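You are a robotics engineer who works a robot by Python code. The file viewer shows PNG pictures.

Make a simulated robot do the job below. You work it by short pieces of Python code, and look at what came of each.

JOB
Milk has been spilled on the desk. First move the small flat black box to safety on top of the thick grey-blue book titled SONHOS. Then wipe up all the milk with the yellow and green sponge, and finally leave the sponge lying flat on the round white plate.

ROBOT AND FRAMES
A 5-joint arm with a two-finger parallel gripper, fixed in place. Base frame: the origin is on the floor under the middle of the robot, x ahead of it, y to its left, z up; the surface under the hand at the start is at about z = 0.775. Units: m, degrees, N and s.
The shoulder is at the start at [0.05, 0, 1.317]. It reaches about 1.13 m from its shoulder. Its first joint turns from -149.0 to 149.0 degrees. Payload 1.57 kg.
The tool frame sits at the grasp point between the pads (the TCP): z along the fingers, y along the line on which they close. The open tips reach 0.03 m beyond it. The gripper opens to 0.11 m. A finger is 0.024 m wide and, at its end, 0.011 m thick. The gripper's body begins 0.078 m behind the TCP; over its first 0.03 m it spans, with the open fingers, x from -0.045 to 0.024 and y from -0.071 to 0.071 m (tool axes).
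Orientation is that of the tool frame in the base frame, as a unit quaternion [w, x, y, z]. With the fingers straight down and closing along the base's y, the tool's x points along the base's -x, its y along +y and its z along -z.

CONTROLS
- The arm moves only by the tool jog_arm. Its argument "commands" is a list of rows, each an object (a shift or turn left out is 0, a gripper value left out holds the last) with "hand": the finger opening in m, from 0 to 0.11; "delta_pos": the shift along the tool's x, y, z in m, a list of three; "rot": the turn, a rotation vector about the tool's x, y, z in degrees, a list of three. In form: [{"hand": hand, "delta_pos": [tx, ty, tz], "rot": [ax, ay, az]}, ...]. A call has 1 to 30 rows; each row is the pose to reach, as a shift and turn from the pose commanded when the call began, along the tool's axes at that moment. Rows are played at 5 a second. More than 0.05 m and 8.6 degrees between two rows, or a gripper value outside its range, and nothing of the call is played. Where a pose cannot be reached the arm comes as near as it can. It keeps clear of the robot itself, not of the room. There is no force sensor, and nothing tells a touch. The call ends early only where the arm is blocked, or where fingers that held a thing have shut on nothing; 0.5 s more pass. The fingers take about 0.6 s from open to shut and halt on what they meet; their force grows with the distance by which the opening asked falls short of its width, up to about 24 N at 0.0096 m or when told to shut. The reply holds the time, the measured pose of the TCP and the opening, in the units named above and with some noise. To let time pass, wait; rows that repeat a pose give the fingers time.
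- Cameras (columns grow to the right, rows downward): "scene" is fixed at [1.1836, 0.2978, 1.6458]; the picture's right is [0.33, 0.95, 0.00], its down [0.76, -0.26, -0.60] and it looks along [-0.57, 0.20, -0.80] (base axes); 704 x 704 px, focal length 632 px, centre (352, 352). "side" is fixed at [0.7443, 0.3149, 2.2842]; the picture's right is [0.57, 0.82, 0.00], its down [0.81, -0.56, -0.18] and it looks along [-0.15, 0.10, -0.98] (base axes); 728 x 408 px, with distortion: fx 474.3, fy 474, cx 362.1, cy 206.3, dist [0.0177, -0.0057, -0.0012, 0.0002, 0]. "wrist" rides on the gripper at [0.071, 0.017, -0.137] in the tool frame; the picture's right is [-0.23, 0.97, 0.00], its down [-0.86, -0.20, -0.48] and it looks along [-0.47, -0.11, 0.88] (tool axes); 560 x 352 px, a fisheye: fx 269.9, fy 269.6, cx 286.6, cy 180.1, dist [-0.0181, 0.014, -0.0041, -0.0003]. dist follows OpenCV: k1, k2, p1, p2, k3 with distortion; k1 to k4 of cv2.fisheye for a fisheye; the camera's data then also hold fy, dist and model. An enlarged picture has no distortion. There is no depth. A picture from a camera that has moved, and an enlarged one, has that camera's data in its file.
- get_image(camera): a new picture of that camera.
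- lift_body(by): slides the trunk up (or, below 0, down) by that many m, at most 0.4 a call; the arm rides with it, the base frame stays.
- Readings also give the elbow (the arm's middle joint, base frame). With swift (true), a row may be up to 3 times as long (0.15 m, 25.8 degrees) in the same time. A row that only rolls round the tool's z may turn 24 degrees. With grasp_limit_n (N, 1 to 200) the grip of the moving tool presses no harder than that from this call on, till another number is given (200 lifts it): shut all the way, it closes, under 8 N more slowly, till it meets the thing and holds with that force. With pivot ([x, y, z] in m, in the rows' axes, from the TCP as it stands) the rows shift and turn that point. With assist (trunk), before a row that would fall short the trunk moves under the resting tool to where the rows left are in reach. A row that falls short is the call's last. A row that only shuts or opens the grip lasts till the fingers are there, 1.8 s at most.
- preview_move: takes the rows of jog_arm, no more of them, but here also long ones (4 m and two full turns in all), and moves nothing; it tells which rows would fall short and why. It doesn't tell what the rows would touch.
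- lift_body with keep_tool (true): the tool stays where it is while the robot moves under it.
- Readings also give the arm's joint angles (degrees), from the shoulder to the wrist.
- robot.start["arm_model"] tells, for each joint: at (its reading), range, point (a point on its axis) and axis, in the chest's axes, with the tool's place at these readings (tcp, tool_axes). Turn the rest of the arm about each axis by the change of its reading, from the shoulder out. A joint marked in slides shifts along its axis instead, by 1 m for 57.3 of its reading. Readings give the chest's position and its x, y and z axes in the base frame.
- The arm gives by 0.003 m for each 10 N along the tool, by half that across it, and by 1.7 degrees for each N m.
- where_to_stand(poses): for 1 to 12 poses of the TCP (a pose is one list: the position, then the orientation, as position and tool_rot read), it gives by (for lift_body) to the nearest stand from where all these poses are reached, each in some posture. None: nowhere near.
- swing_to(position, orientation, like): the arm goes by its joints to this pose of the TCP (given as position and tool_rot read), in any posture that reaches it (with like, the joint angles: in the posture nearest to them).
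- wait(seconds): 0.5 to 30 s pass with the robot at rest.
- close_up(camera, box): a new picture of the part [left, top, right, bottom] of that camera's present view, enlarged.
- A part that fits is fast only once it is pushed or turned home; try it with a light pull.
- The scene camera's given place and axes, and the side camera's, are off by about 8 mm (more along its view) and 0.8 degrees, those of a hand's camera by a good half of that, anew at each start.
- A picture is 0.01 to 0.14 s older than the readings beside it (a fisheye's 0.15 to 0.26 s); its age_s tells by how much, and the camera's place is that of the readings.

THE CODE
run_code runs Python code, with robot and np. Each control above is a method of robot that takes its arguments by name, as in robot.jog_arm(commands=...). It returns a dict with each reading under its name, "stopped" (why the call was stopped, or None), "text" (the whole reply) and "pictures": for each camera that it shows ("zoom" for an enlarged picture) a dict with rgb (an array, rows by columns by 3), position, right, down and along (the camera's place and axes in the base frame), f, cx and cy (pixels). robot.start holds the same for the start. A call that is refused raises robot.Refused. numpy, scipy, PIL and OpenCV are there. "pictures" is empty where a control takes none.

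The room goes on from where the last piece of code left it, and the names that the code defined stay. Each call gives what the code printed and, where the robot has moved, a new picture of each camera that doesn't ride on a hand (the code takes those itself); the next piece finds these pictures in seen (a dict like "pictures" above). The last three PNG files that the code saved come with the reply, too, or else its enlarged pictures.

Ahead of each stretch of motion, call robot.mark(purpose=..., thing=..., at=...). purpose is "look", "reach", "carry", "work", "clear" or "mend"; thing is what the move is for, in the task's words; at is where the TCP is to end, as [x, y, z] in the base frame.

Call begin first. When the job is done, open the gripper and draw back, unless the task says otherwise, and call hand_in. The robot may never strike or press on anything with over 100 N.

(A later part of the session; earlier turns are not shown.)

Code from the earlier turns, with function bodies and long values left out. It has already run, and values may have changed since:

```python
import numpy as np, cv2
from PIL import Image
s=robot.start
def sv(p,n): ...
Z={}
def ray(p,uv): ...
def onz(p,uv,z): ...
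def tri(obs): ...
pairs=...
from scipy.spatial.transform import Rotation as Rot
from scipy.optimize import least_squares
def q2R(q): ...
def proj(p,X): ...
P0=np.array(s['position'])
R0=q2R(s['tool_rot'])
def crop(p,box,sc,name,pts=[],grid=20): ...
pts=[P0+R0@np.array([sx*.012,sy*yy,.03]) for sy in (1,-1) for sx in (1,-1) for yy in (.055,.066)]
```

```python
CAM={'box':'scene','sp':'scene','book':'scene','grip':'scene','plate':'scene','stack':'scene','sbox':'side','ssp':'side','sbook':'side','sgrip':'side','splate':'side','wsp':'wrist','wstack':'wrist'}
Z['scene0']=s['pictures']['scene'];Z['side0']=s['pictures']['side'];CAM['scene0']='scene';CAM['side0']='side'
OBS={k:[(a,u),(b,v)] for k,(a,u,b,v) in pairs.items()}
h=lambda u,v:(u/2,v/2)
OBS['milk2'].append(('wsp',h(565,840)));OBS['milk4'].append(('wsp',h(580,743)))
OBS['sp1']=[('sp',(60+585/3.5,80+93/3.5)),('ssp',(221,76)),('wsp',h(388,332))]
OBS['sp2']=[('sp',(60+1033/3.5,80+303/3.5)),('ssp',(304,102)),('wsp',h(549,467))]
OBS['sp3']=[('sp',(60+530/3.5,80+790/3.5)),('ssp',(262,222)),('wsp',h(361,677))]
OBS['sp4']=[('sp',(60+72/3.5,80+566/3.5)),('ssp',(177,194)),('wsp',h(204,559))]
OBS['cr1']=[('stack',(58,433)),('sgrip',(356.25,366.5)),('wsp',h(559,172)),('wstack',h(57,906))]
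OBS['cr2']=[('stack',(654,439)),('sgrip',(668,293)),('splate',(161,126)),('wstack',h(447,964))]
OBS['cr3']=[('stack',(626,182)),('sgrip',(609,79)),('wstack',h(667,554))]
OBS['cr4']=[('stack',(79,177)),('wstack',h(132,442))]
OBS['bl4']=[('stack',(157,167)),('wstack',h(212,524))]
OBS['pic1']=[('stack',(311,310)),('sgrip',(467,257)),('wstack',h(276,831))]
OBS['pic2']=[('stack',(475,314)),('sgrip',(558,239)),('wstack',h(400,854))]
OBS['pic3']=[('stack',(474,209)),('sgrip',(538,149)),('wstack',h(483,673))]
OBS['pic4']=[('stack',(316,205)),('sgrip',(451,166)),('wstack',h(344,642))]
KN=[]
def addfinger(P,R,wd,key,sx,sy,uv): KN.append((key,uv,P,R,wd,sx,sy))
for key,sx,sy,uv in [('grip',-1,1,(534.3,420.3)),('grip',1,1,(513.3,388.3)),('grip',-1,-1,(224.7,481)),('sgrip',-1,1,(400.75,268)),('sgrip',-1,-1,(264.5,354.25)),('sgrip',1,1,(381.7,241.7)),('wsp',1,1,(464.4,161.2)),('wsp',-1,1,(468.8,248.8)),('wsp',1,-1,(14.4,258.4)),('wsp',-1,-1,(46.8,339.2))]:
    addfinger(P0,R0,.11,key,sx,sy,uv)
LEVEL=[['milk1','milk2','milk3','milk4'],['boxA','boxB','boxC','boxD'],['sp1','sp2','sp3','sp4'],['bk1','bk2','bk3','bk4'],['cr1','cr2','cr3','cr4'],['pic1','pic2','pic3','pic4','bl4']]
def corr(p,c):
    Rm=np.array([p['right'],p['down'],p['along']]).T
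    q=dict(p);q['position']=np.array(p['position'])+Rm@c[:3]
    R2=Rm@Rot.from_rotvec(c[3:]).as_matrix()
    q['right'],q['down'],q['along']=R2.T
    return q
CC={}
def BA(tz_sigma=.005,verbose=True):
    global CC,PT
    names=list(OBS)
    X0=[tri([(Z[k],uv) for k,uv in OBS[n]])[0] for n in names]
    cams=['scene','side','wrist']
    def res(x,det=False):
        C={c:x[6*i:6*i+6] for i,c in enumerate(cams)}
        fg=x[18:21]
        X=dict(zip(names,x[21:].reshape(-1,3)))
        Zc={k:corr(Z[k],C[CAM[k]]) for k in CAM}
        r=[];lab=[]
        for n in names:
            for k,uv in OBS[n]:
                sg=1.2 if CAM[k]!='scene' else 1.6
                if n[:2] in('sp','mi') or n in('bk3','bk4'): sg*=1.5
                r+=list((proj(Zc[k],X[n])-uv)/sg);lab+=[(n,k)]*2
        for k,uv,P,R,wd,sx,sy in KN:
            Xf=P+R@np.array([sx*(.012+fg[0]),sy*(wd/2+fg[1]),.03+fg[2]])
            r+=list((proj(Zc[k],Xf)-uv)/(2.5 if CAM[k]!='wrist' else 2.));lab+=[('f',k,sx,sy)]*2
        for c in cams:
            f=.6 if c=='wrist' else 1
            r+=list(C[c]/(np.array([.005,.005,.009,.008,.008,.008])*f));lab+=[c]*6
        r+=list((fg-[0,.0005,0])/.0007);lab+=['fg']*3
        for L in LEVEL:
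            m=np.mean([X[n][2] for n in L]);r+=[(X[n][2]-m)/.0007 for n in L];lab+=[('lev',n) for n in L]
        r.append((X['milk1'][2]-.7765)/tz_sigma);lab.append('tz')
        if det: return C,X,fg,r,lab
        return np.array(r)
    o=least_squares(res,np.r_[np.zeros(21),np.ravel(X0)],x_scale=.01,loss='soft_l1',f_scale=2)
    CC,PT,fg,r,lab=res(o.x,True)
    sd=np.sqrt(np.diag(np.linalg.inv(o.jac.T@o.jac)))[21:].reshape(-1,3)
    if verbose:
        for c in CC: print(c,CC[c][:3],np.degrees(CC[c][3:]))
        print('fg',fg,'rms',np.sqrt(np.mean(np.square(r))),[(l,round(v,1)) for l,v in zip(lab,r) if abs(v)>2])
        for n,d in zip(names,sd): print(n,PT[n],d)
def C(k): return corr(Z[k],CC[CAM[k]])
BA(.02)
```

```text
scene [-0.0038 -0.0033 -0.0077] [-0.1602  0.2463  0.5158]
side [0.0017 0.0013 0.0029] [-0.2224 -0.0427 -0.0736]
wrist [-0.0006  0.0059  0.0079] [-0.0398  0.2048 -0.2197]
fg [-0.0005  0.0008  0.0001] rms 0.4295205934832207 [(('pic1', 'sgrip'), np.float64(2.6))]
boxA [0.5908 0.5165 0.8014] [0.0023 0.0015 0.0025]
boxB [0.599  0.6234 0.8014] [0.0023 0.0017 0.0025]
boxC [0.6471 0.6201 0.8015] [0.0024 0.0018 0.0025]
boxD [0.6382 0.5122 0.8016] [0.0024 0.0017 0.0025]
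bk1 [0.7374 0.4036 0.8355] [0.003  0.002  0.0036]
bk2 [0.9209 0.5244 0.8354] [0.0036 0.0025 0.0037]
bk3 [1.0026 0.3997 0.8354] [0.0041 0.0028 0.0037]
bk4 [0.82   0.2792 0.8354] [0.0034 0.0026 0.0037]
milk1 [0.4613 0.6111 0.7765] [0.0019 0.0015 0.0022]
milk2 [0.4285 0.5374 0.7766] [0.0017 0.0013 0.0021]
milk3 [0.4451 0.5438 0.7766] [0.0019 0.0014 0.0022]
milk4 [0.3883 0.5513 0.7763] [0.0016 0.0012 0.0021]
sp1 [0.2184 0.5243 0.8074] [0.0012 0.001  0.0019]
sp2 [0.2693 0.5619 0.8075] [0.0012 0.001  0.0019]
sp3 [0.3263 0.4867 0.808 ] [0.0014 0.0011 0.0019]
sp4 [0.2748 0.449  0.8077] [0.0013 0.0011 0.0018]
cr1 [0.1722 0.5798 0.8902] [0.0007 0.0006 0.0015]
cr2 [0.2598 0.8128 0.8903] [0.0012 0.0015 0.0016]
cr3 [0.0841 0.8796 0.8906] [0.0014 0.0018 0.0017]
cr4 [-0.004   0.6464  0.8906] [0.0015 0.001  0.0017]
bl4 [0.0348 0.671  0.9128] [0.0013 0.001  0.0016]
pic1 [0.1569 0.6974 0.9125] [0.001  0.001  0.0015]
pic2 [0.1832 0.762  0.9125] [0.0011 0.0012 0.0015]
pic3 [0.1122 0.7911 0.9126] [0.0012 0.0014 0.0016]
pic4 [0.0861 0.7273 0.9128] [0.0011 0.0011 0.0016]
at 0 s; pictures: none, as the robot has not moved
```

```python
def zat(p,uv,xy):
    o,d=ray(p,uv);t=(np.array(xy[:2])-o[:2])@d[:2]/(d[:2]@d[:2]);return o+t*d
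print('box bottom',zat(C('box'),(205,462),PT['boxD']),zat(C('box'),(530,390),PT['boxC']))
print('sponge bottom',zat(C('sp'),(60+550/3.5,80+995/3.5),PT['sp3']))
for a,b in [((206,292),(309,224)),((196,393),(326,283)),((179,497),(337,332))]:
    print('jug rim',tri([(C('scene0'),a),(C('side0'),b)]))
print('tooth',tri([(C('stack'),(570,168)),(C('sgrip'),(594,148))]))
print('lamp base',onz(C('scene0'),(528,150),.785))
lb=onz(C('scene0'),(528,150),.785);print('shade',zat(C('scene0'),(557,35),lb))
# plate rim
rim={'plate':[(110,350),(300,227),(546,392),(360,519),(160,265),(480,288),(180,465),(500,478)],'splate':[(228,200),(360,75),(499,208),(367,330),(267,111),(455,112),(266,291),(462,292)]}
def rp(x):
    return [np.linalg.norm(onz(C(k),uv,x[2])[:2]-x[:2])-x[3] for k in rim for uv in rim[k]]
o=least_squares(rp,[.4,.9,.79,.1]);print('plate',o.x,np.round(o.fun,4))
rim2={'plate':[(202,385),(310,312),(440,398),(335,468)],'splate':[(287,208),(357,140),(432,210),(362,278)]}
o2=least_squares(lambda x:[np.linalg.norm(onz(C(k),uv,x[2])[:2]-x[:2])-x[3] for k in rim2 for uv in rim2[k]],[.4,.9,.79,.1]);print('plate floor',o2.x,np.round(o2.fun,4))
def Ryaw(a):
    a=np.radians(a);y=np.array([np.cos(a),np.sin(a),0]);z=np.array([0,0,-1.]);return np.c_[np.cross(y,z),y,z]
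def R2q(R):
    q=Rot.from_matrix(R).as_quat();return [q[3],q[0],q[1],q[2]]
cmdP=P0.copy();cmdR=Ryaw(90)
def rows(path):
    out=[]
    for p,a,hd in path:
        out.append({'hand':float(hd),'delta_pos':[float(v) for v in cmdR.T@(np.array(p)-cmdP)],'rot':[float(v) for v in Rot.from_matrix(cmdR.T@Ryaw(a)).as_rotvec(degrees=True)]})
    return out
BOX=np.mean([PT['box'+c] for c in 'ABCD'],0);BOOK=np.mean([PT['bk%d'%i] for i in (1,2,3,4)],0);SP=np.mean([PT['sp%d'%i] for i in (1,2,3,4)],0)
d=PT['boxB']-PT['boxA']+PT['boxC']-PT['boxD'];aB=np.degrees(np.arctan2(d[1],d[0]))-90
d=PT['sp1']-PT['sp4']+PT['sp2']-PT['sp3'];aS=np.degrees(np.arctan2(d[1],d[0]))-90
print(BOX,aB,BOOK,SP,aS)
print(robot.preview_move(commands=rows([([BOX[0],BOX[1],z],aB,.08) for z in (1.08,1.06,1.04,1.02,1.0,.95,.9,.81)]))['text'])
print(robot.where_to_stand(poses=[[*BOX[:2],.81]+R2q(Ryaw(aB)),[*BOX[:2],.87]+R2q(Ryaw(aB))])['text'])
print(robot.where_to_stand(poses=[[*BOX[:2],.81]+R2q(Ryaw(aB)),[*BOOK[:2],.91]+R2q(Ryaw(aB))])['text'])
print(robot.where_to_stand(poses=[[*o.x[:2],.83]+R2q(Ryaw(aS))])['text'])
```

```text
box bottom [0.6389 0.5138 0.776 ] [0.6469 0.6196 0.7745]
sponge bottom [0.3262 0.4863 0.7774]
jug rim (array([0.4984, 0.3008, 0.9401]), [np.float64(0.0002498597789516764), np.float64(0.00024985977895176746)])
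jug rim (array([0.6634, 0.2487, 0.9244]), [np.float64(0.0007347257955087605), np.float64(0.0007347257955087691)])
jug rim (array([0.7933, 0.1963, 0.8965]), [np.float64(4.8106413844842865e-05), np.float64(4.81064138447755e-05)])
tooth (array([0.1538, 0.814 , 0.9514]), [np.float64(0.0007951654104194622), np.float64(0.0007951654104195363)])
lamp base [0.1683 1.0747 0.785 ]
shade [0.1675 1.0736 1.044 ]
plate [0.359  0.9338 0.7965 0.0994] [-0.0007  0.0013  0.      0.0005 -0.0002 -0.001   0.0001 -0.0001 -0.0005
  0.0005  0.0002 -0.0002 -0.0006  0.0001  0.0011 -0.0006]
plate floor [0.3587 0.934  0.7835 0.0541] [ 0.0005 -0.0003  0.0008 -0.0003 -0.0004  0.0002 -0.0007  0.0002]
[0.6188 0.568  0.8015] -4.5631229625421525 [0.8702 0.4017 0.8354] [0.2722 0.5055 0.8076] 36.98712061011227
would fall short: row 2, 3, 4, 5, 6, 7, 8 (row 2: the arm can't take that pose from this posture; short by 0.02 m and 0.0 degrees; no clear posture reaches the last pose from here; with assist the robot looks for a place from which the rows are in reach)
by: None
by: None
by: None
at 0 s; pictures: scene, side
```

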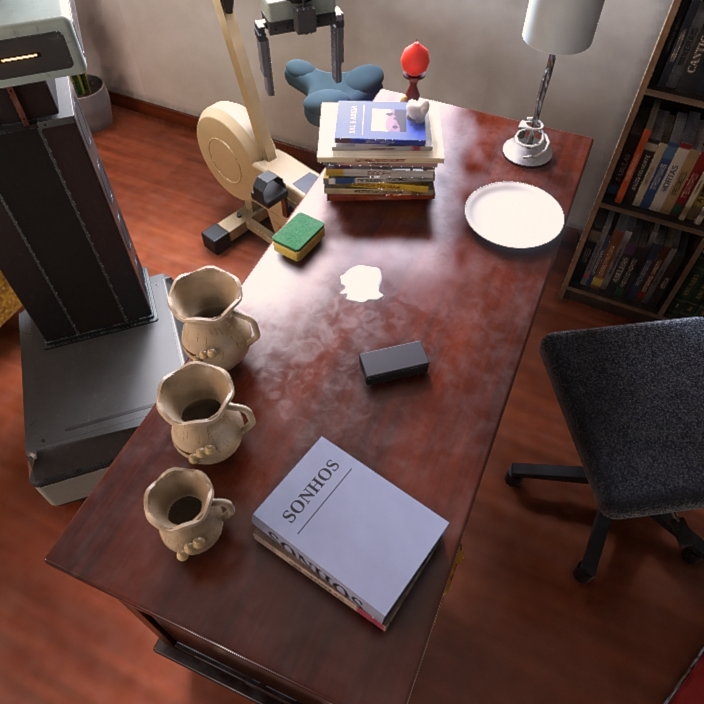

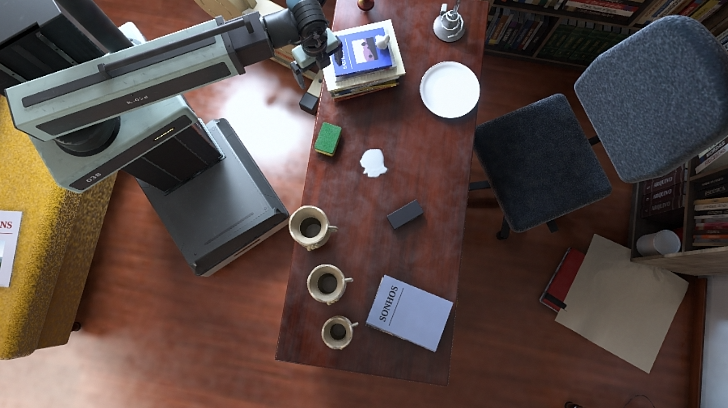

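```python
def Rt(a,t=0):
    # yaw of closing axis a; lean t: fingers point toward tool -x
    return Ryaw(a)@Rot.from_rotvec([0,-np.radians(t),0]).as_matrix()
def rows(path):
    out=[]
    for p,R,hd in path:
        r={'delta_pos':[float(v) for v in cmdR.T@(np.array(p)-cmdP)],'rot':[float(v) for v in Rot.from_matrix(cmdR.T@R).as_rotvec(degrees=True)]}
        if hd is not None: r['hand']=float(hd)
        out.append(r)
    return out
SH=np.array([.05,0.])
def wr(p,R):
    w=np.array(p)-.238*R[:,2];return np.linalg.norm(w[:2]-SH),w[2]
PL=o.x[:2].copy()
u=lambda a:np.array([np.cos(np.radians(a)),np.sin(np.radians(a))])
print(Rt(aS+180,16)[:,2])
def ws(p,R): return robot.where_to_stand(poses=[[float(v) for v in list(p)+R2q(R)]])['text'],np.round(wr(p,R),4)
print('box',ws([*BOX[:2],.81],Rt(aB+180)))
azB=np.degrees(np.arctan2(BOOK[1],BOOK[0]-.05));azP=np.degrees(np.arctan2(PL[1],PL[0]-.05))
for r in (.89,.895,.9,.903): print('book',r,ws([*(SH+r*u(azB)),.87],Rt(aB+180)))
for t in (12,14,15,16,17,18): print('sp',t,ws([*SP[:2],.815],Rt(aS+180,t)))
for r in (.96,.965,.97,.975): print('plate',r,ws([*(SH+r*u(azP)),.825],Rt(azP+90,17)))
print(azP,np.linalg.norm(PL-SH))
# preview at present trunk height
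for t in (15,16,17,18):
    z=P0[2]+.238*(1-np.cos(np.radians(t)))
    print(t,robot.preview_move(commands=rows([([*BOX[:2],P0[2]],Rt(aB+180),.08),([*SP[:2],z],Rt(aS+180,t),.08),([*(SH+(.902+.238*np.sin(np.radians(t)))*u(azP)),z],Rt(azP+90,t),.08)]))['text'])
```

```text
[-0.1658  0.2202 -0.9613]
box ('by: None', array([0.8039, 1.048 ]))
book 0.89 ('by: None', array([0.89 , 1.108]))
book 0.895 ('by: None', array([0.895, 1.108]))
book 0.9 ('by: None', array([0.9  , 1.108]))
book 0.903 ('by: None', array([0.903, 1.108]))
sp 12 ('by: None', array([0.5297, 1.0478]))
sp 14 ('by: None', array([0.5264, 1.0459]))
sp 15 ('by: None', array([0.5248, 1.0449]))
sp 16 ('by: None', array([0.5232, 1.0438]))
sp 17 ('by: None', array([0.5217, 1.0426]))
sp 18 ('by: None', array([0.5202, 1.0414]))
plate 0.96 ('by: None', array([0.8904, 1.0526]))
plate 0.965 ('by: None', array([0.8954, 1.0526]))
plate 0.97 ('by: None', array([0.9004, 1.0526]))
plate 0.975 ('by: None', array([0.9054, 1.0526]))
71.69335077712272 0.9836180296066185
15 would fall short: row 2, 3 (row 2: the arm can't take that pose from this posture; short by 0.22 m and 27.0 degrees; no clear posture reaches the last pose from here; with assist the robot looks for a place from which the rows are in reach)
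16 would fall short: row 2, 3 (row 2: the arm can't take that pose from this posture; short by 0.231 m and 29.0 degrees; no clear posture reaches the last pose from here; with assist the robot looks for a place from which the rows are in reach)
17 would fall short: row 2, 3 (row 2: the arm can't take that pose from this posture; short by 0.243 m and 31.0 degrees; no clear posture reaches the last pose from here; with assist the robot looks for a place from which the rows are in reach)
18 would fall short: row 2, 3 (row 2: the arm can't take that pose from this posture; short by 0.254 m and 33.0 degrees; no clear posture reaches the last pose from here; with assist the robot looks for a place from which the rows are in reach)
at 0 s; pictures: scene, side
```

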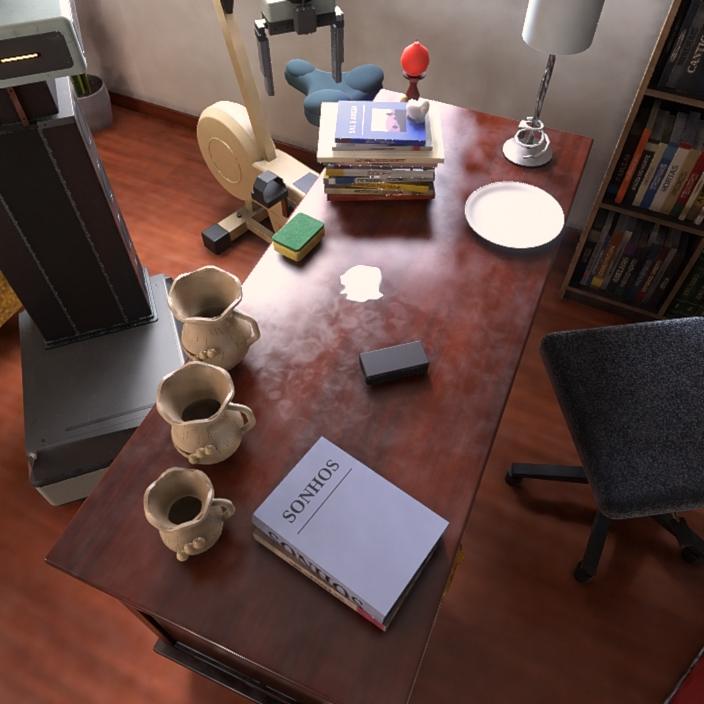

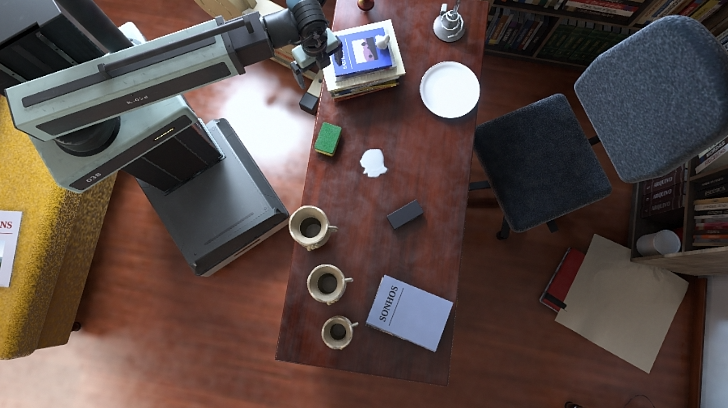

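```python
LW=.238
def lin(A,B,n,zw):
    # states: x,y,yaw,lean,hand ; zw: wrist height
    out=[]
    for i in range(1,n+1):
        S=np.array(A)+(np.array(B)-np.array(A))*i/n
        out.append(([S[0],S[1],zw-LW*np.cos(np.radians(S[3]))],Rt(S[2],S[3]),S[4]))
    return out
zw=P0[2]+LW
S0=[*P0[:2],90,0,.11];SB=[*BOX[:2],aB+180,0,.08]
for r in (.89,.895,.9,.903,.906): print('book',r,robot.preview_move(commands=rows(lin(S0,SB,4,zw)+lin(SB,[*(SH+r*u(azB)),aB+180,0,.08],4,zw)))['text'])
for t in (15,16,17,18,19,20):
    SS=[*SP[:2],aS+180,t,.09]
    SPL=[*(SH+(.901+LW*np.sin(np.radians(t)))*u(azP)),azP+90,t,.09]
    print(t,robot.preview_move(commands=rows(lin(S0,SB,4,zw)+lin(SB,SS,12,zw)+lin(SS,SPL,12,zw)))['text'])
```

```text
book 0.89 every row is in reach
book 0.895 every row is in reach
book 0.9 every row is in reach
book 0.903 would fall short: row 8 (row 8: joint 2 at its end (1 is at the shoulder); short by 0.011 m and 0.0 degrees; no clear posture reaches the last pose from here; with assist the robot looks for a place from which the rows are in reach)
book 0.906 would fall short: row 8 (row 8: joint 2 at its end (1 is at the shoulder); short by 0.013 m and 0.0 degrees; no clear posture reaches the last pose from here; with assist the robot looks for a place from which the rows are in reach)
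15 would fall short: row 28 (row 28: joint 2 at its end (1 is at the shoulder); short by 0.005 m and 1.0 degrees; no clear posture reaches the last pose from here; with assist the robot looks for a place from which the rows are in reach)
16 would fall short: row 28 (row 28: joint 2 at its end (1 is at the shoulder); short by 0.005 m and 1.0 degrees; no clear posture reaches the last pose from here; with assist the robot looks for a place from which the rows are in reach)
17 would fall short: row 28 (row 28: joint 2 at its end (1 is at the shoulder); short by 0.006 m and 1.0 degrees; no clear posture reaches the last pose from here; with assist the robot looks for a place from which the rows are in reach)
18 would fall short: row 28 (row 28: joint 2 at its end (1 is at the shoulder); short by 0.005 m and 1.0 degrees; no clear posture reaches the last pose from here; with assist the robot looks for a place from which the rows are in reach)
19 would fall short: row 16, 28 (row 16: joint 2 at its end (1 is at the shoulder); short by 0.008 m and 1.0 degrees; no clear posture reaches the last pose from here; with assist the robot looks for a place from which the rows are in reach)
20 would fall short: row 16, 28 (row 16: joint 2 at its end (1 is at the shoulder); short by 0.01 m and 1.0 degrees; no clear posture reaches the last pose from here; with assist the robot looks for a place from which the rows are in reach)
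at 0 s; pictures: scene, side
```

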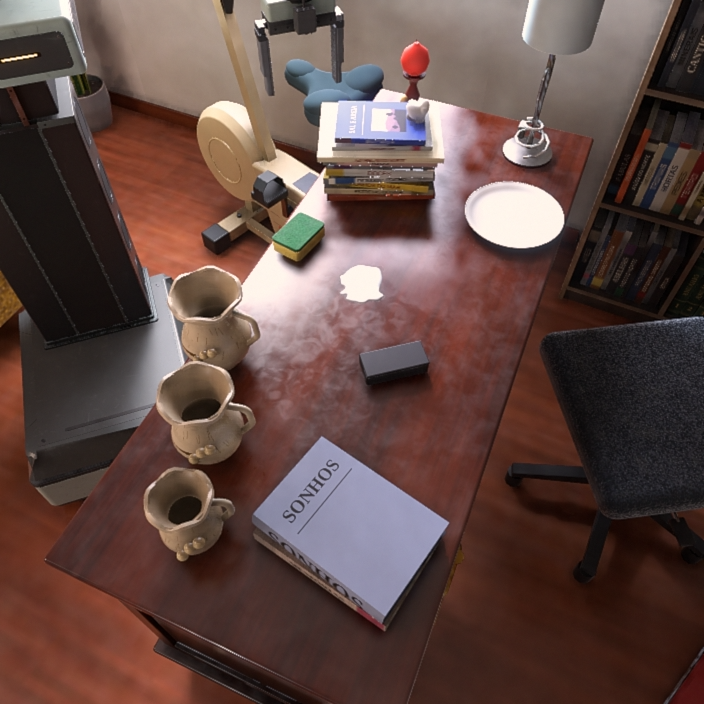

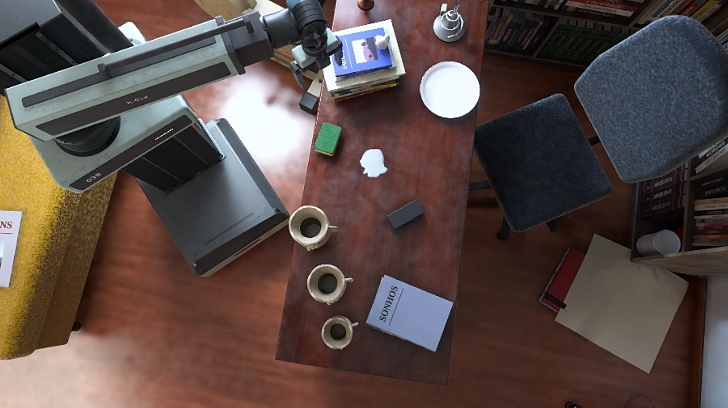

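```python
def prof(n):
    # smooth trapezoid 0..1
    v=np.ones(n);k=max(1,min(3,n//3))
    for i in range(k): v[i]=v[-1-i]=(i+.6)/(k+.6)
    return np.cumsum(v)/v.sum()
def pose(S,zw): return ([S[0],S[1],zw-LW*np.cos(np.radians(S[3]))],Rt(S[2],S[3]),S[4])
def plan(A,B,zw,step=.045,ang=7.5,nmin=3):
    A=np.array(A,float);B=np.array(B,float)
    D=np.linalg.norm(B[:2]-A[:2]);An=np.hypot(B[2]-A[2],B[3]-A[3])
    for n in range(nmin,31):
        f=prof(n);m=np.diff(np.r_[0,f]).max()
        if m*D<=step and m*An<=ang:break
    return [pose(A+(B-A)*x,zw) for x in f]
def play(path,**kw):
    global cmdP,cmdR,last
    r=robot.jog_arm(commands=rows(path),**kw);last=r
    print(r['text'],'| stopped',r['stopped'])
    if r['stopped'] is None: cmdP=np.array(path[-1][0],float);cmdR=path[-1][1]
    return r
def go(B,step=.045,ang=7.5,nmin=3,**kw):
    global ST
    r=play(plan(ST,B,zw,step,ang,nmin),**kw)
    if r['stopped'] is None: ST=list(B)
    return r
def lift(by):
    global cmdP,zw,last
    r=robot.lift_body(by=float(by));last=r
    print(r['text'],'| stopped',r['stopped'])
    cmdP=cmdP+[0,0,by];zw+=by
    print('cmd',cmdP)
    return r
ST=S0
robot.mark(purpose='reach',thing='small flat black box',at=[float(BOX[0]),float(BOX[1]),.81])
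r=go(SB)
Z['w1']=robot.close_up(camera='wrist',box=[190,20,400,200])['pictures']['zoom'];CAM['w1']='wrist'
crop(Z['w1'],[0,0,560,560],2,'a.png',[proj(C('w1'),PT['box'+c]) for c in 'ABCD'])
w=robot.get_image(camera='wrist')['pictures']['wrist'];Z['W1']=w;CAM['W1']='wrist'
crop(w,[0,0,560,352],2,'w.png',[proj(C('W1'),PT[k]) for k in PT]);
```

```text
time_s: 3.5
position: [0.6183, 0.5684, 1.0789]
tool_rot: [-0.002, -0.678, 0.735, 0.0]
width: 0.0801
joint angles: [-45.0, 0.0, 0.0, 16.3, 0.0, -90.3, -40.4]
elbow: [0.5494, 0.5007, 1.3185]
joints allow a turn about the tool's z of: [210.0, -130.0]
trunk travel left (down, up): [-0.812, 0.158]
chest position: [-0.0003, 0.0002, 1.3176]
chest axes: [[1.0, 0.0, 0.0001], [0.0, 1.0, -0.0001], [-0.0001, 0.0001, 1.0]] | stopped None
at 4 s; pictures: scene, side, a.png, w.png
```

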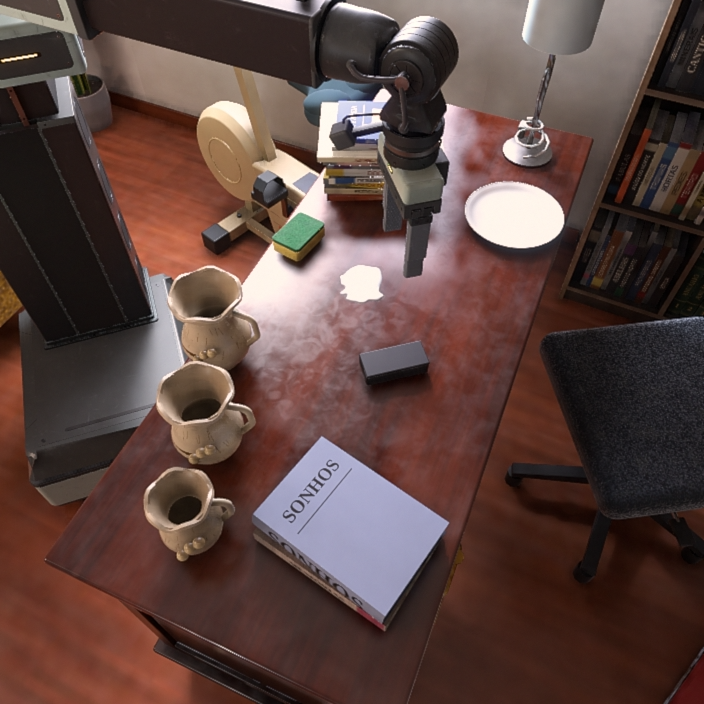

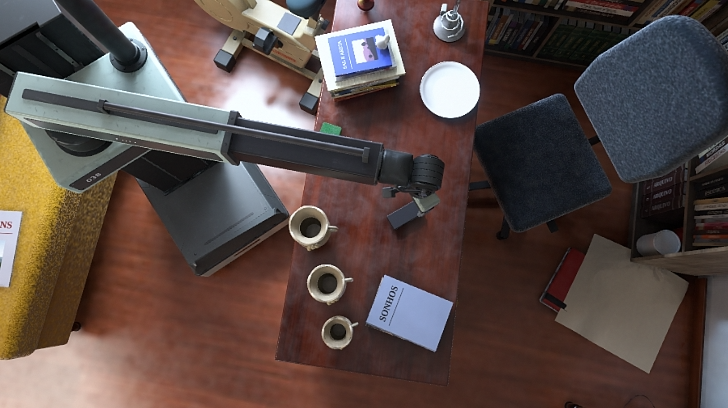

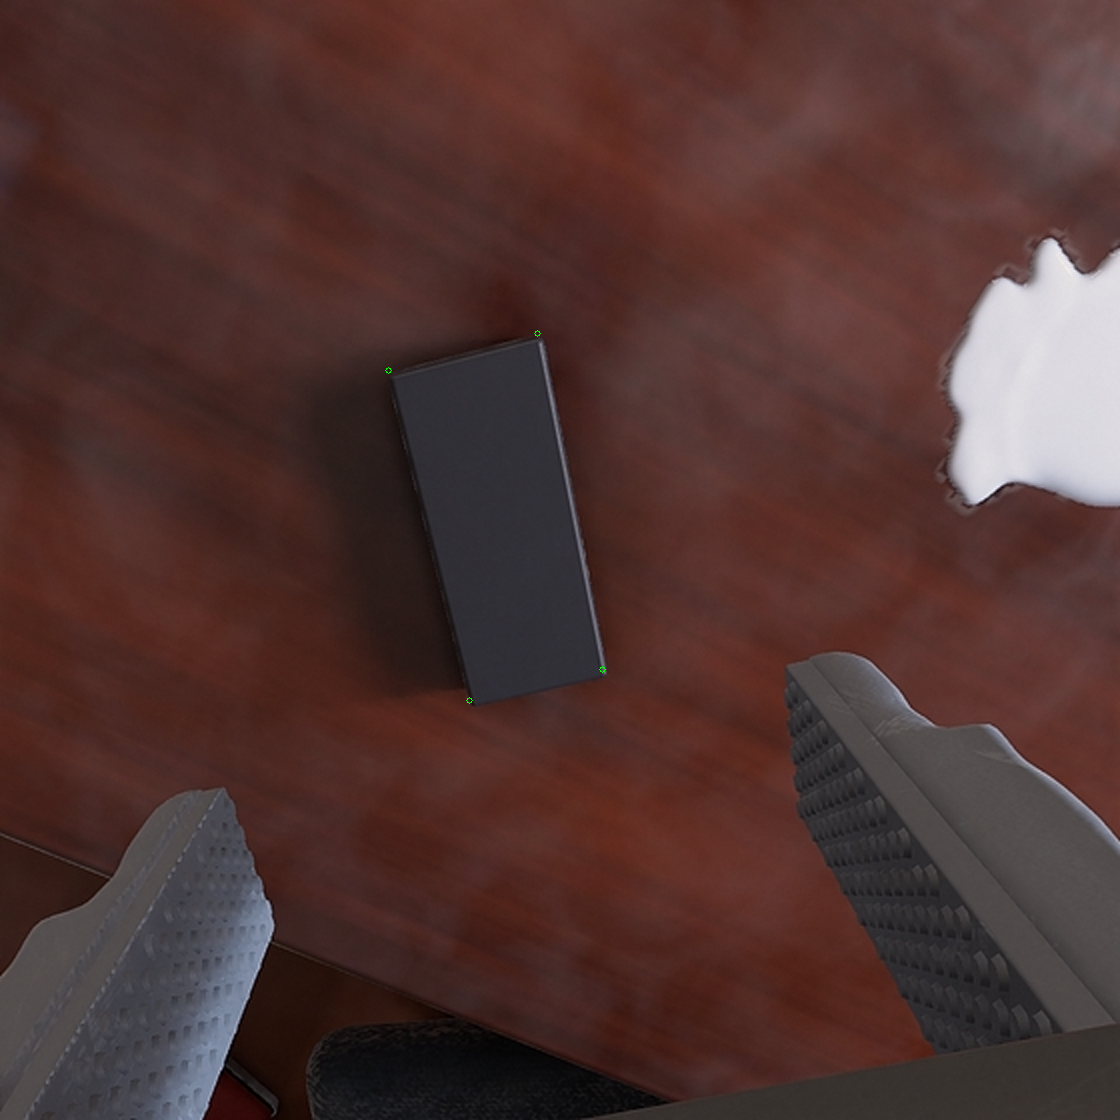

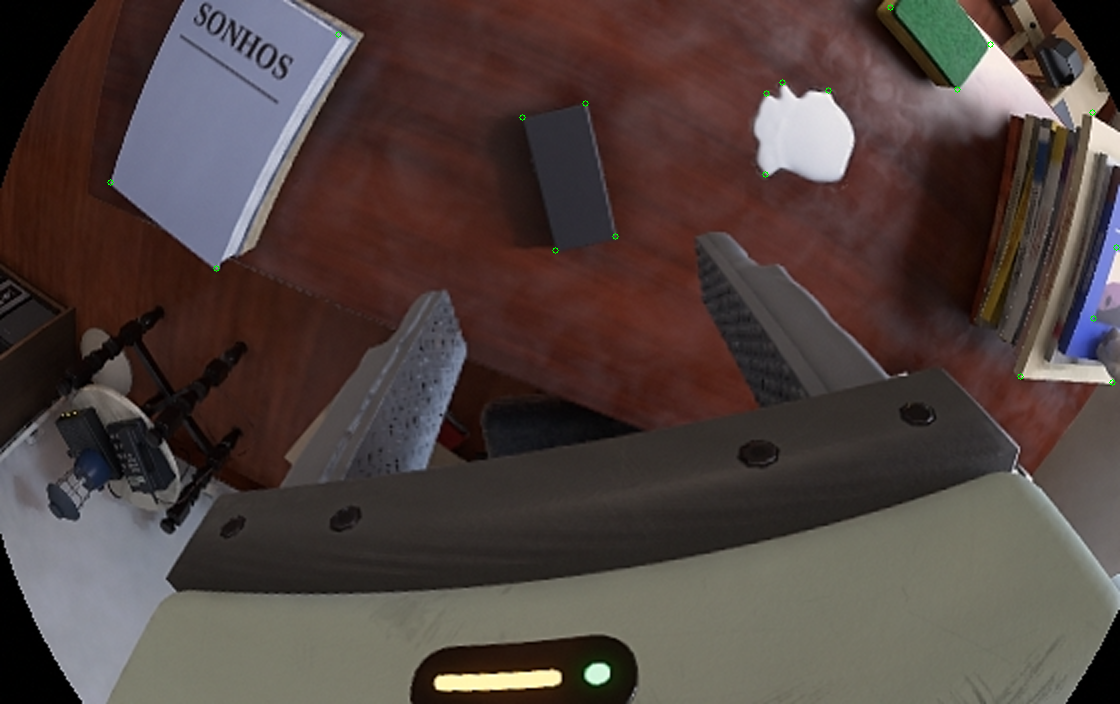

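```python
for n,uv in [('boxA',(542,338)),('boxB',(606,675)),('boxC',(473,705)),('boxD',(392,376)),('milk1',(973,503)),('milk2',(1050,239)),('milk3',(996,279))]: OBS[n].append(('w1',h(*uv)))
BA(.003,False)
BOX=np.mean([PT['box'+c] for c in 'ABCD'],0);BOOK=np.mean([PT['bk%d'%i] for i in (1,2,3,4)],0);SP=np.mean([PT['sp%d'%i] for i in (1,2,3,4)],0)
print(BOX,BOOK,SP,PT['milk1'])
r=lift(.8105-cmdP[2])
w=robot.get_image(camera='wrist')['pictures']['wrist'];Z['W2']=w;CAM['W2']='wrist'
crop(w,[0,0,560,352],2,'w.png',[proj(C('W2'),PT['box'+k]) for k in 'ABCD']);
sv(robot.close_up(camera='scene',box=[320,270,470,420])['pictures']['zoom'],'a.png')
```

```text
[0.6176 0.5694 0.8017] [0.8689 0.4039 0.8354] [0.2716 0.5062 0.8076] [0.4598 0.6121 0.7764]
time_s: 7.0
position: [0.6167, 0.5687, 0.8089]
tool_rot: [-0.001, -0.678, 0.735, 0.0]
width: 0.0801
joint angles: [-45.0, 0.0, 0.0, 16.3, 0.0, -90.2, -40.4]
elbow: [0.5464, 0.4969, 1.0477]
trunk travel left (down, up): [-0.543, 0.427]
chest position: [0.0004, 0.0002, 1.0471]
chest axes: [[1.0, 0.0, -0.0001], [0.0, 1.0, -0.0001], [0.0001, 0.0001, 1.0]] | stopped None
cmd [0.6188 0.568  0.8105]
at 7 s; pictures: scene, side, w.png, a.png
```

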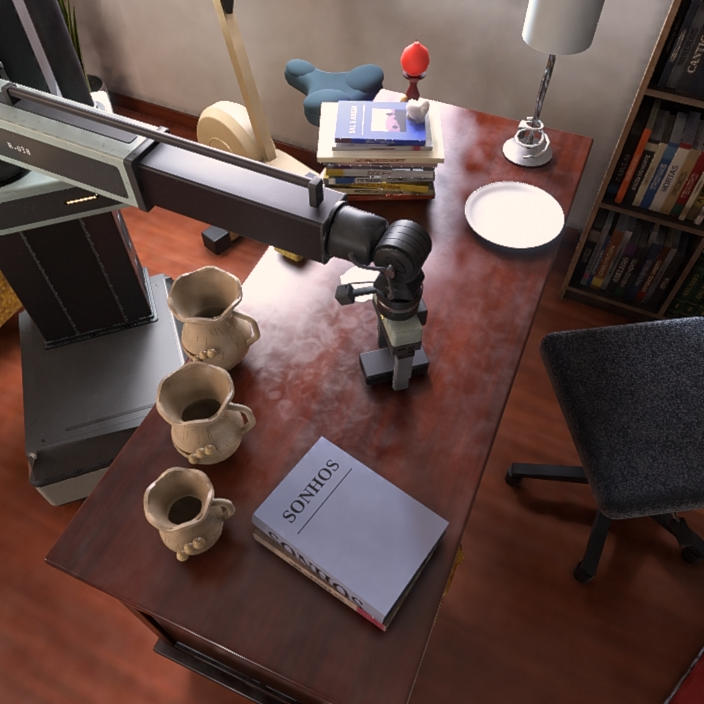

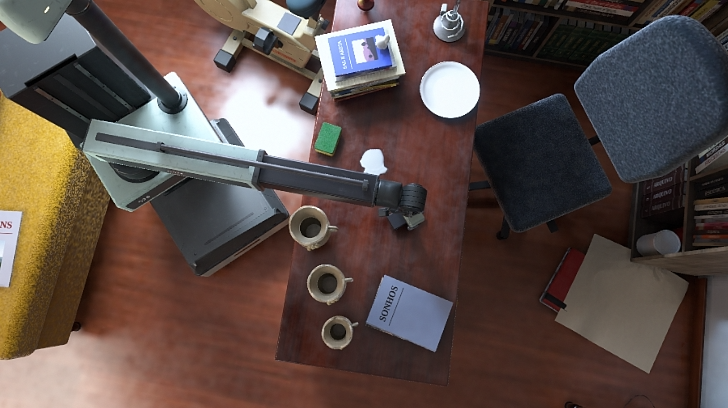

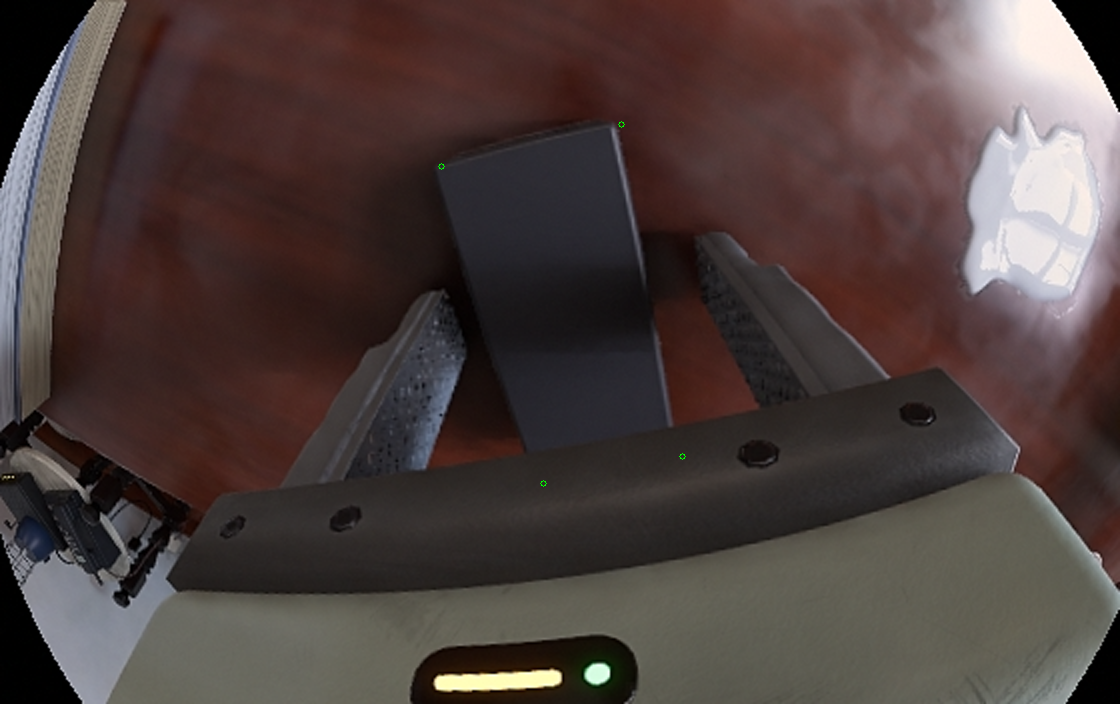

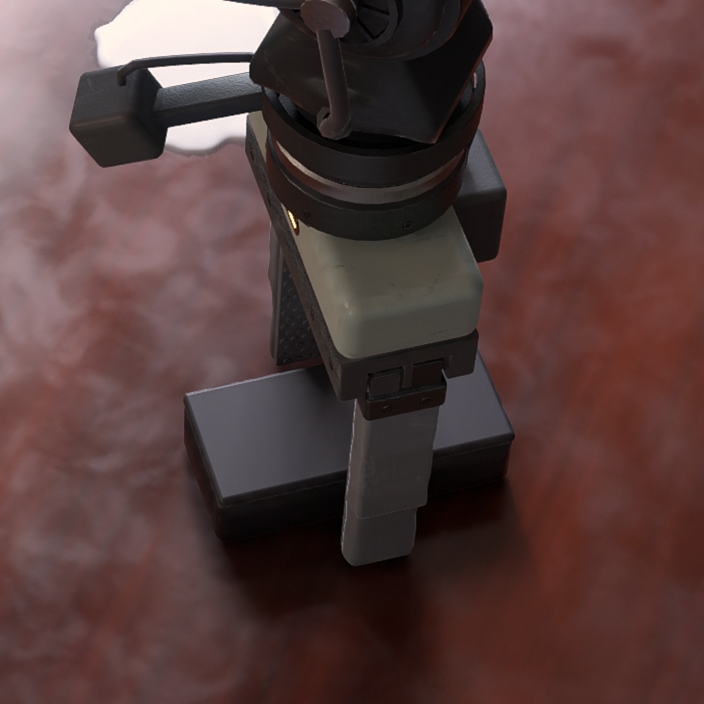

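```python
def grip(wd,**kw):
    global ST,last
    r=robot.jog_arm(commands=[{'hand':float(wd)}],**kw);last=r;ST[4]=wd
    print(r['text'],'| stopped',r['stopped']);return r
r=grip(0,grasp_limit_n=16)
if .04<r['width']<.056:
    azB=np.degrees(np.arctan2(BOOK[1],BOOK[0]-.05));TB=SH+.897*u(azB)
    robot.mark(purpose='carry',thing='small flat black box',at=[float(TB[0]),float(TB[1]),.87])
    r=lift(.10)
    w=robot.get_image(camera='wrist')['pictures']['wrist'];crop(w,[0,0,560,352],2,'w.png')
    print(robot.preview_move(commands=rows(plan(ST,[*TB,ST[2],0,0],zw)))['text'])
```

```text
time_s: 8.6
position: [0.6167, 0.5688, 0.8093]
tool_rot: [-0.001, -0.678, 0.735, 0.0]
width: 0.0494
joint angles: [-45.0, 0.0, 0.0, 16.3, 0.0, -90.2, -40.4]
elbow: [0.5464, 0.4969, 1.0477]
joints allow a turn about the tool's z of: [210.0, -130.0]
trunk travel left (down, up): [-0.543, 0.427]
chest position: [0.0003, 0.0002, 1.0474]
chest axes: [[1.0, 0.0, 0.0], [0.0, 1.0, 0.0], [0.0, 0.0, 1.0]] | stopped None
time_s: 10.3
position: [0.6171, 0.5687, 0.9102]
tool_rot: [-0.002, -0.678, 0.735, 0.0]
width: 0.0494
joint angles: [-45.0, 0.0, 0.0, 16.3, 0.0, -90.3, -40.3]
elbow: [0.546, 0.4975, 1.1481]
trunk travel left (down, up): [-0.643, 0.327]
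chest position: [0.0014, -0.0001, 1.1482]
chest axes: [[1.0, 0.0, -0.0001], [0.0, 1.0, -0.0001], [0.0001, 0.0001, 1.0]] | stopped None
cmd [0.6188 0.568  0.9105]
every row is in reach
at 10 s; pictures: scene, side, w.png
```

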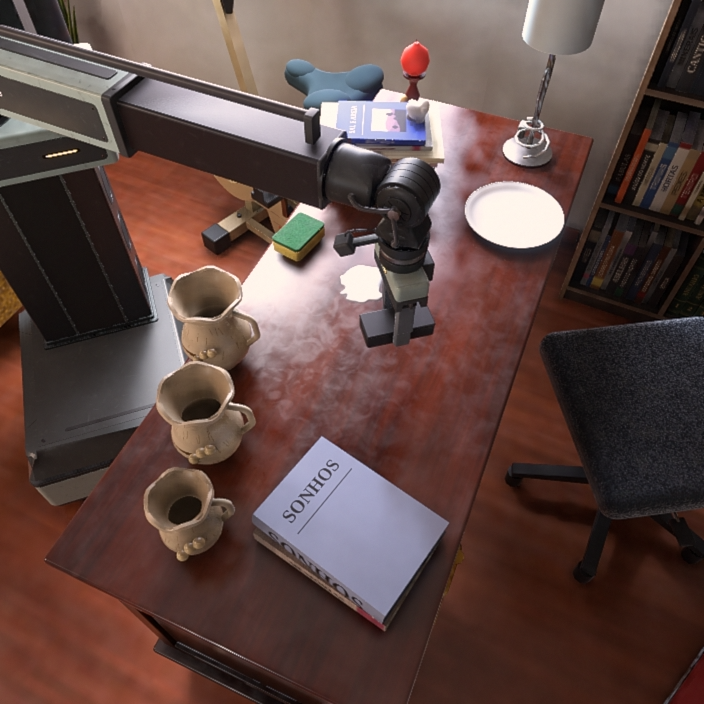

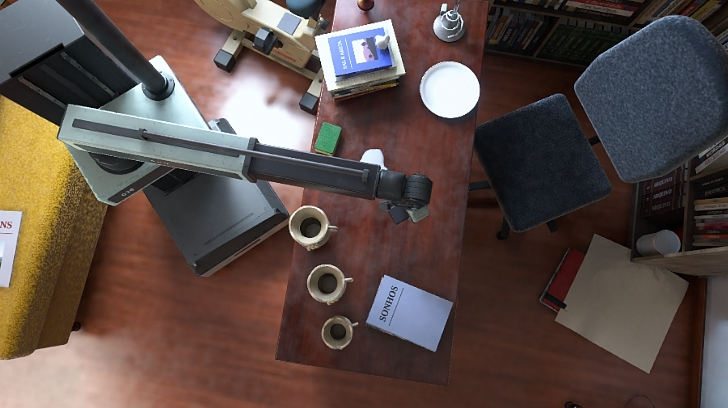

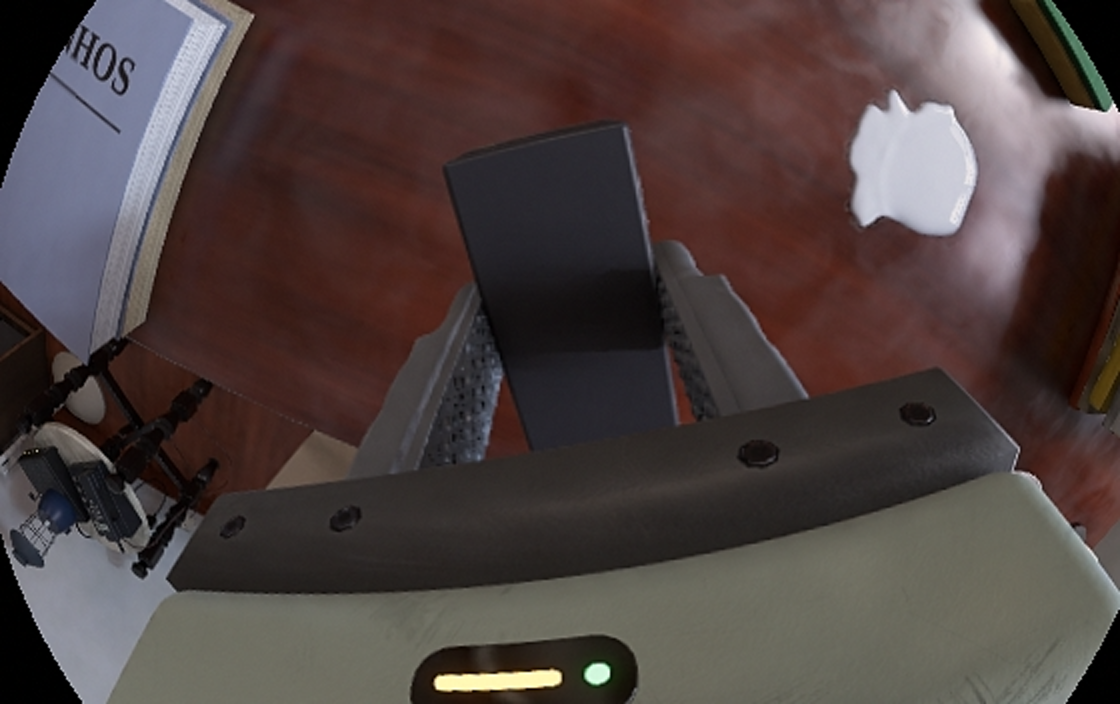

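```python
r=go([*TB,ST[2],0,0],step=.04)
w=robot.get_image(camera='wrist')['pictures']['wrist'];Z['W3']=w;CAM['W3']='wrist'
crop(w,[0,0,560,352],2.5,'w.png',[proj(C('W3'),PT['bk'+k]) for k in '1234']);
```

```text
time_s: 12.9
position: [0.8543, 0.3973, 0.9101]
tool_rot: [0.003, -0.678, 0.735, -0.001]
width: 0.0494
joint angles: [-26.3, 0.0, 0.0, 21.5, 0.0, -89.6, -59.1]
elbow: [0.7625, 0.3487, 1.1494]
joints allow a turn about the tool's z of: [230.0, -110.0]
trunk travel left (down, up): [-0.643, 0.327]
chest position: [0.0013, -0.0004, 1.1485]
chest axes: [[1.0, 0.0, -0.0001], [0.0, 1.0, 0.0001], [0.0001, -0.0001, 1.0]] | stopped None
at 13 s; pictures: scene, side, w.png
```

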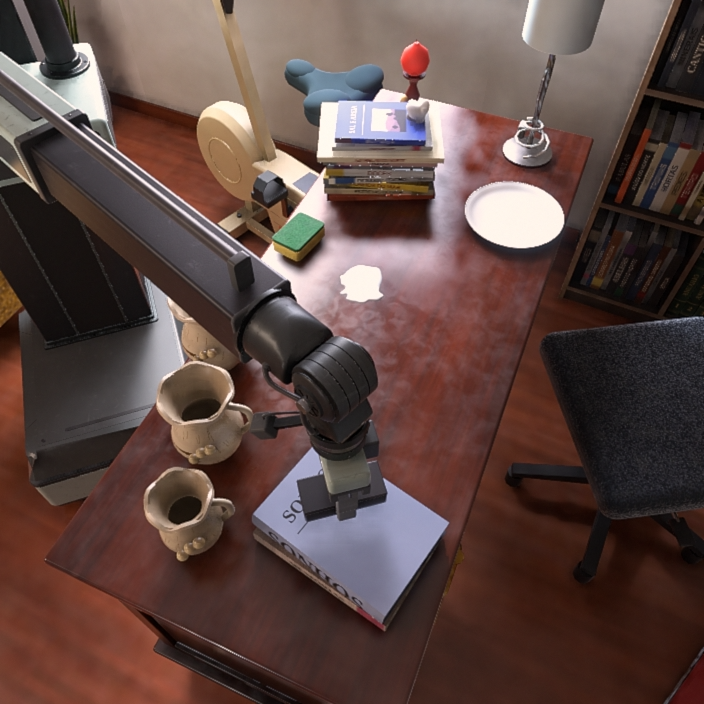

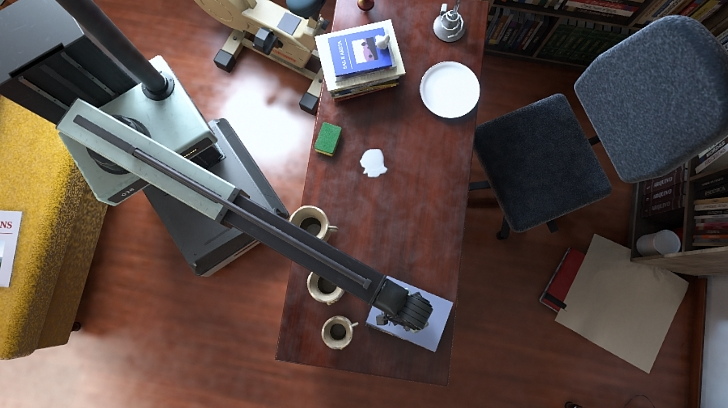

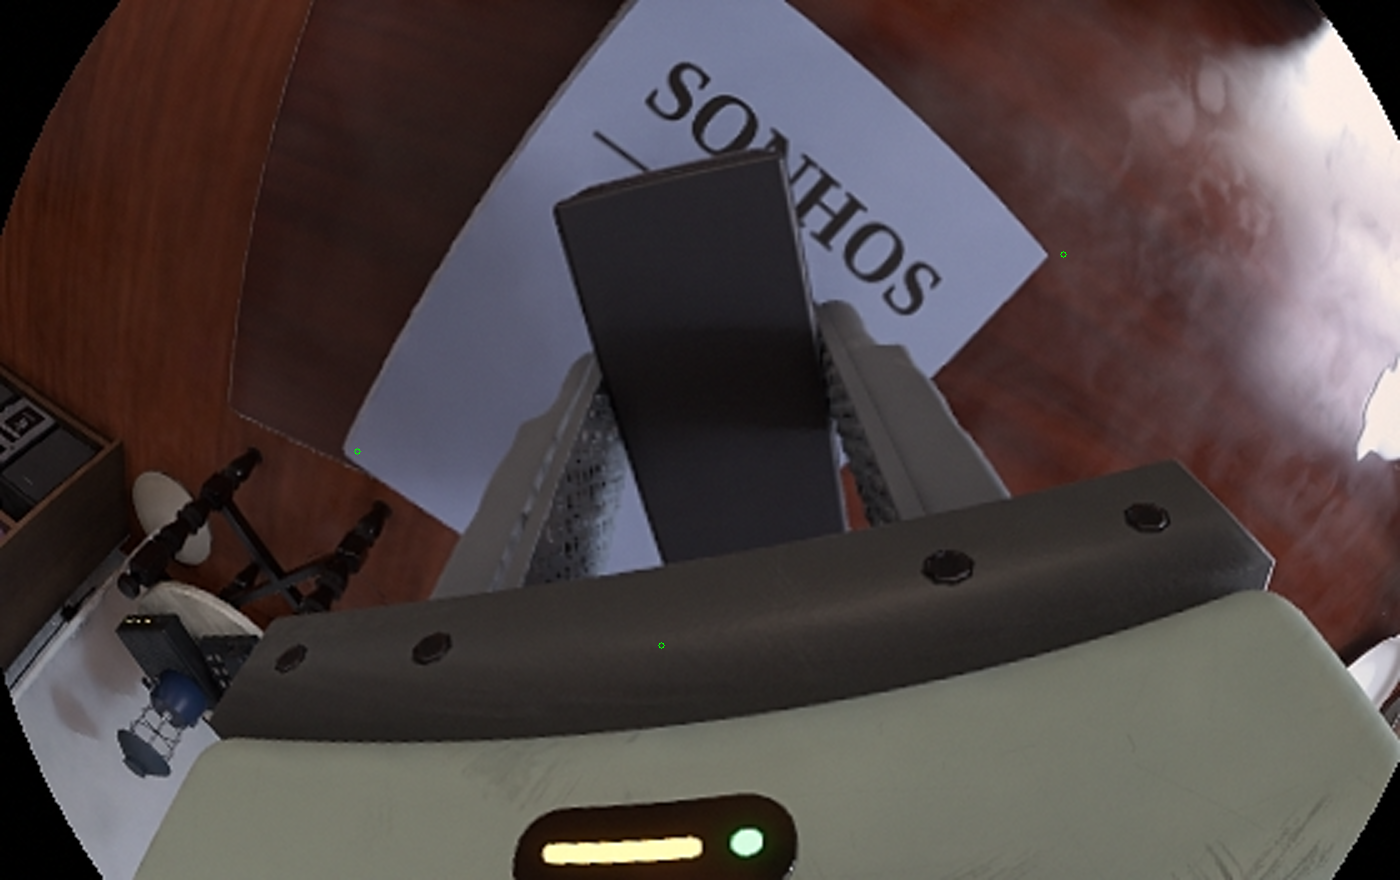

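```python
r=lift(-.040)
w=robot.get_image(camera='wrist')['pictures']['wrist'];Z['W4']=w;CAM['W4']='wrist'
crop(w,[0,0,560,352],2.5,'w.png',[proj(C('W4'),PT['bk'+k]) for k in '1234']);
sv(robot.close_up(camera='scene',box=[280,440,410,570])['pictures']['zoom'],'a.png')
```

```text
time_s: 13.8
position: [0.855, 0.3971, 0.8697]
tool_rot: [0.003, -0.678, 0.735, 0.0]
width: 0.0494
joint angles: [-26.2, 0.0, 0.0, 21.6, 0.1, -89.8, -59.1]
elbow: [0.7648, 0.3502, 1.1086]
trunk travel left (down, up): [-0.603, 0.367]
chest position: [-0.0017, -0.0006, 1.1072]
chest axes: [[1.0, 0.0, 0.0013], [0.0, 1.0, 0.0005], [-0.0013, -0.0005, 1.0]] | stopped None
cmd [0.8545 0.3968 0.8705]
at 14 s; pictures: scene, side, w.png, a.png
```

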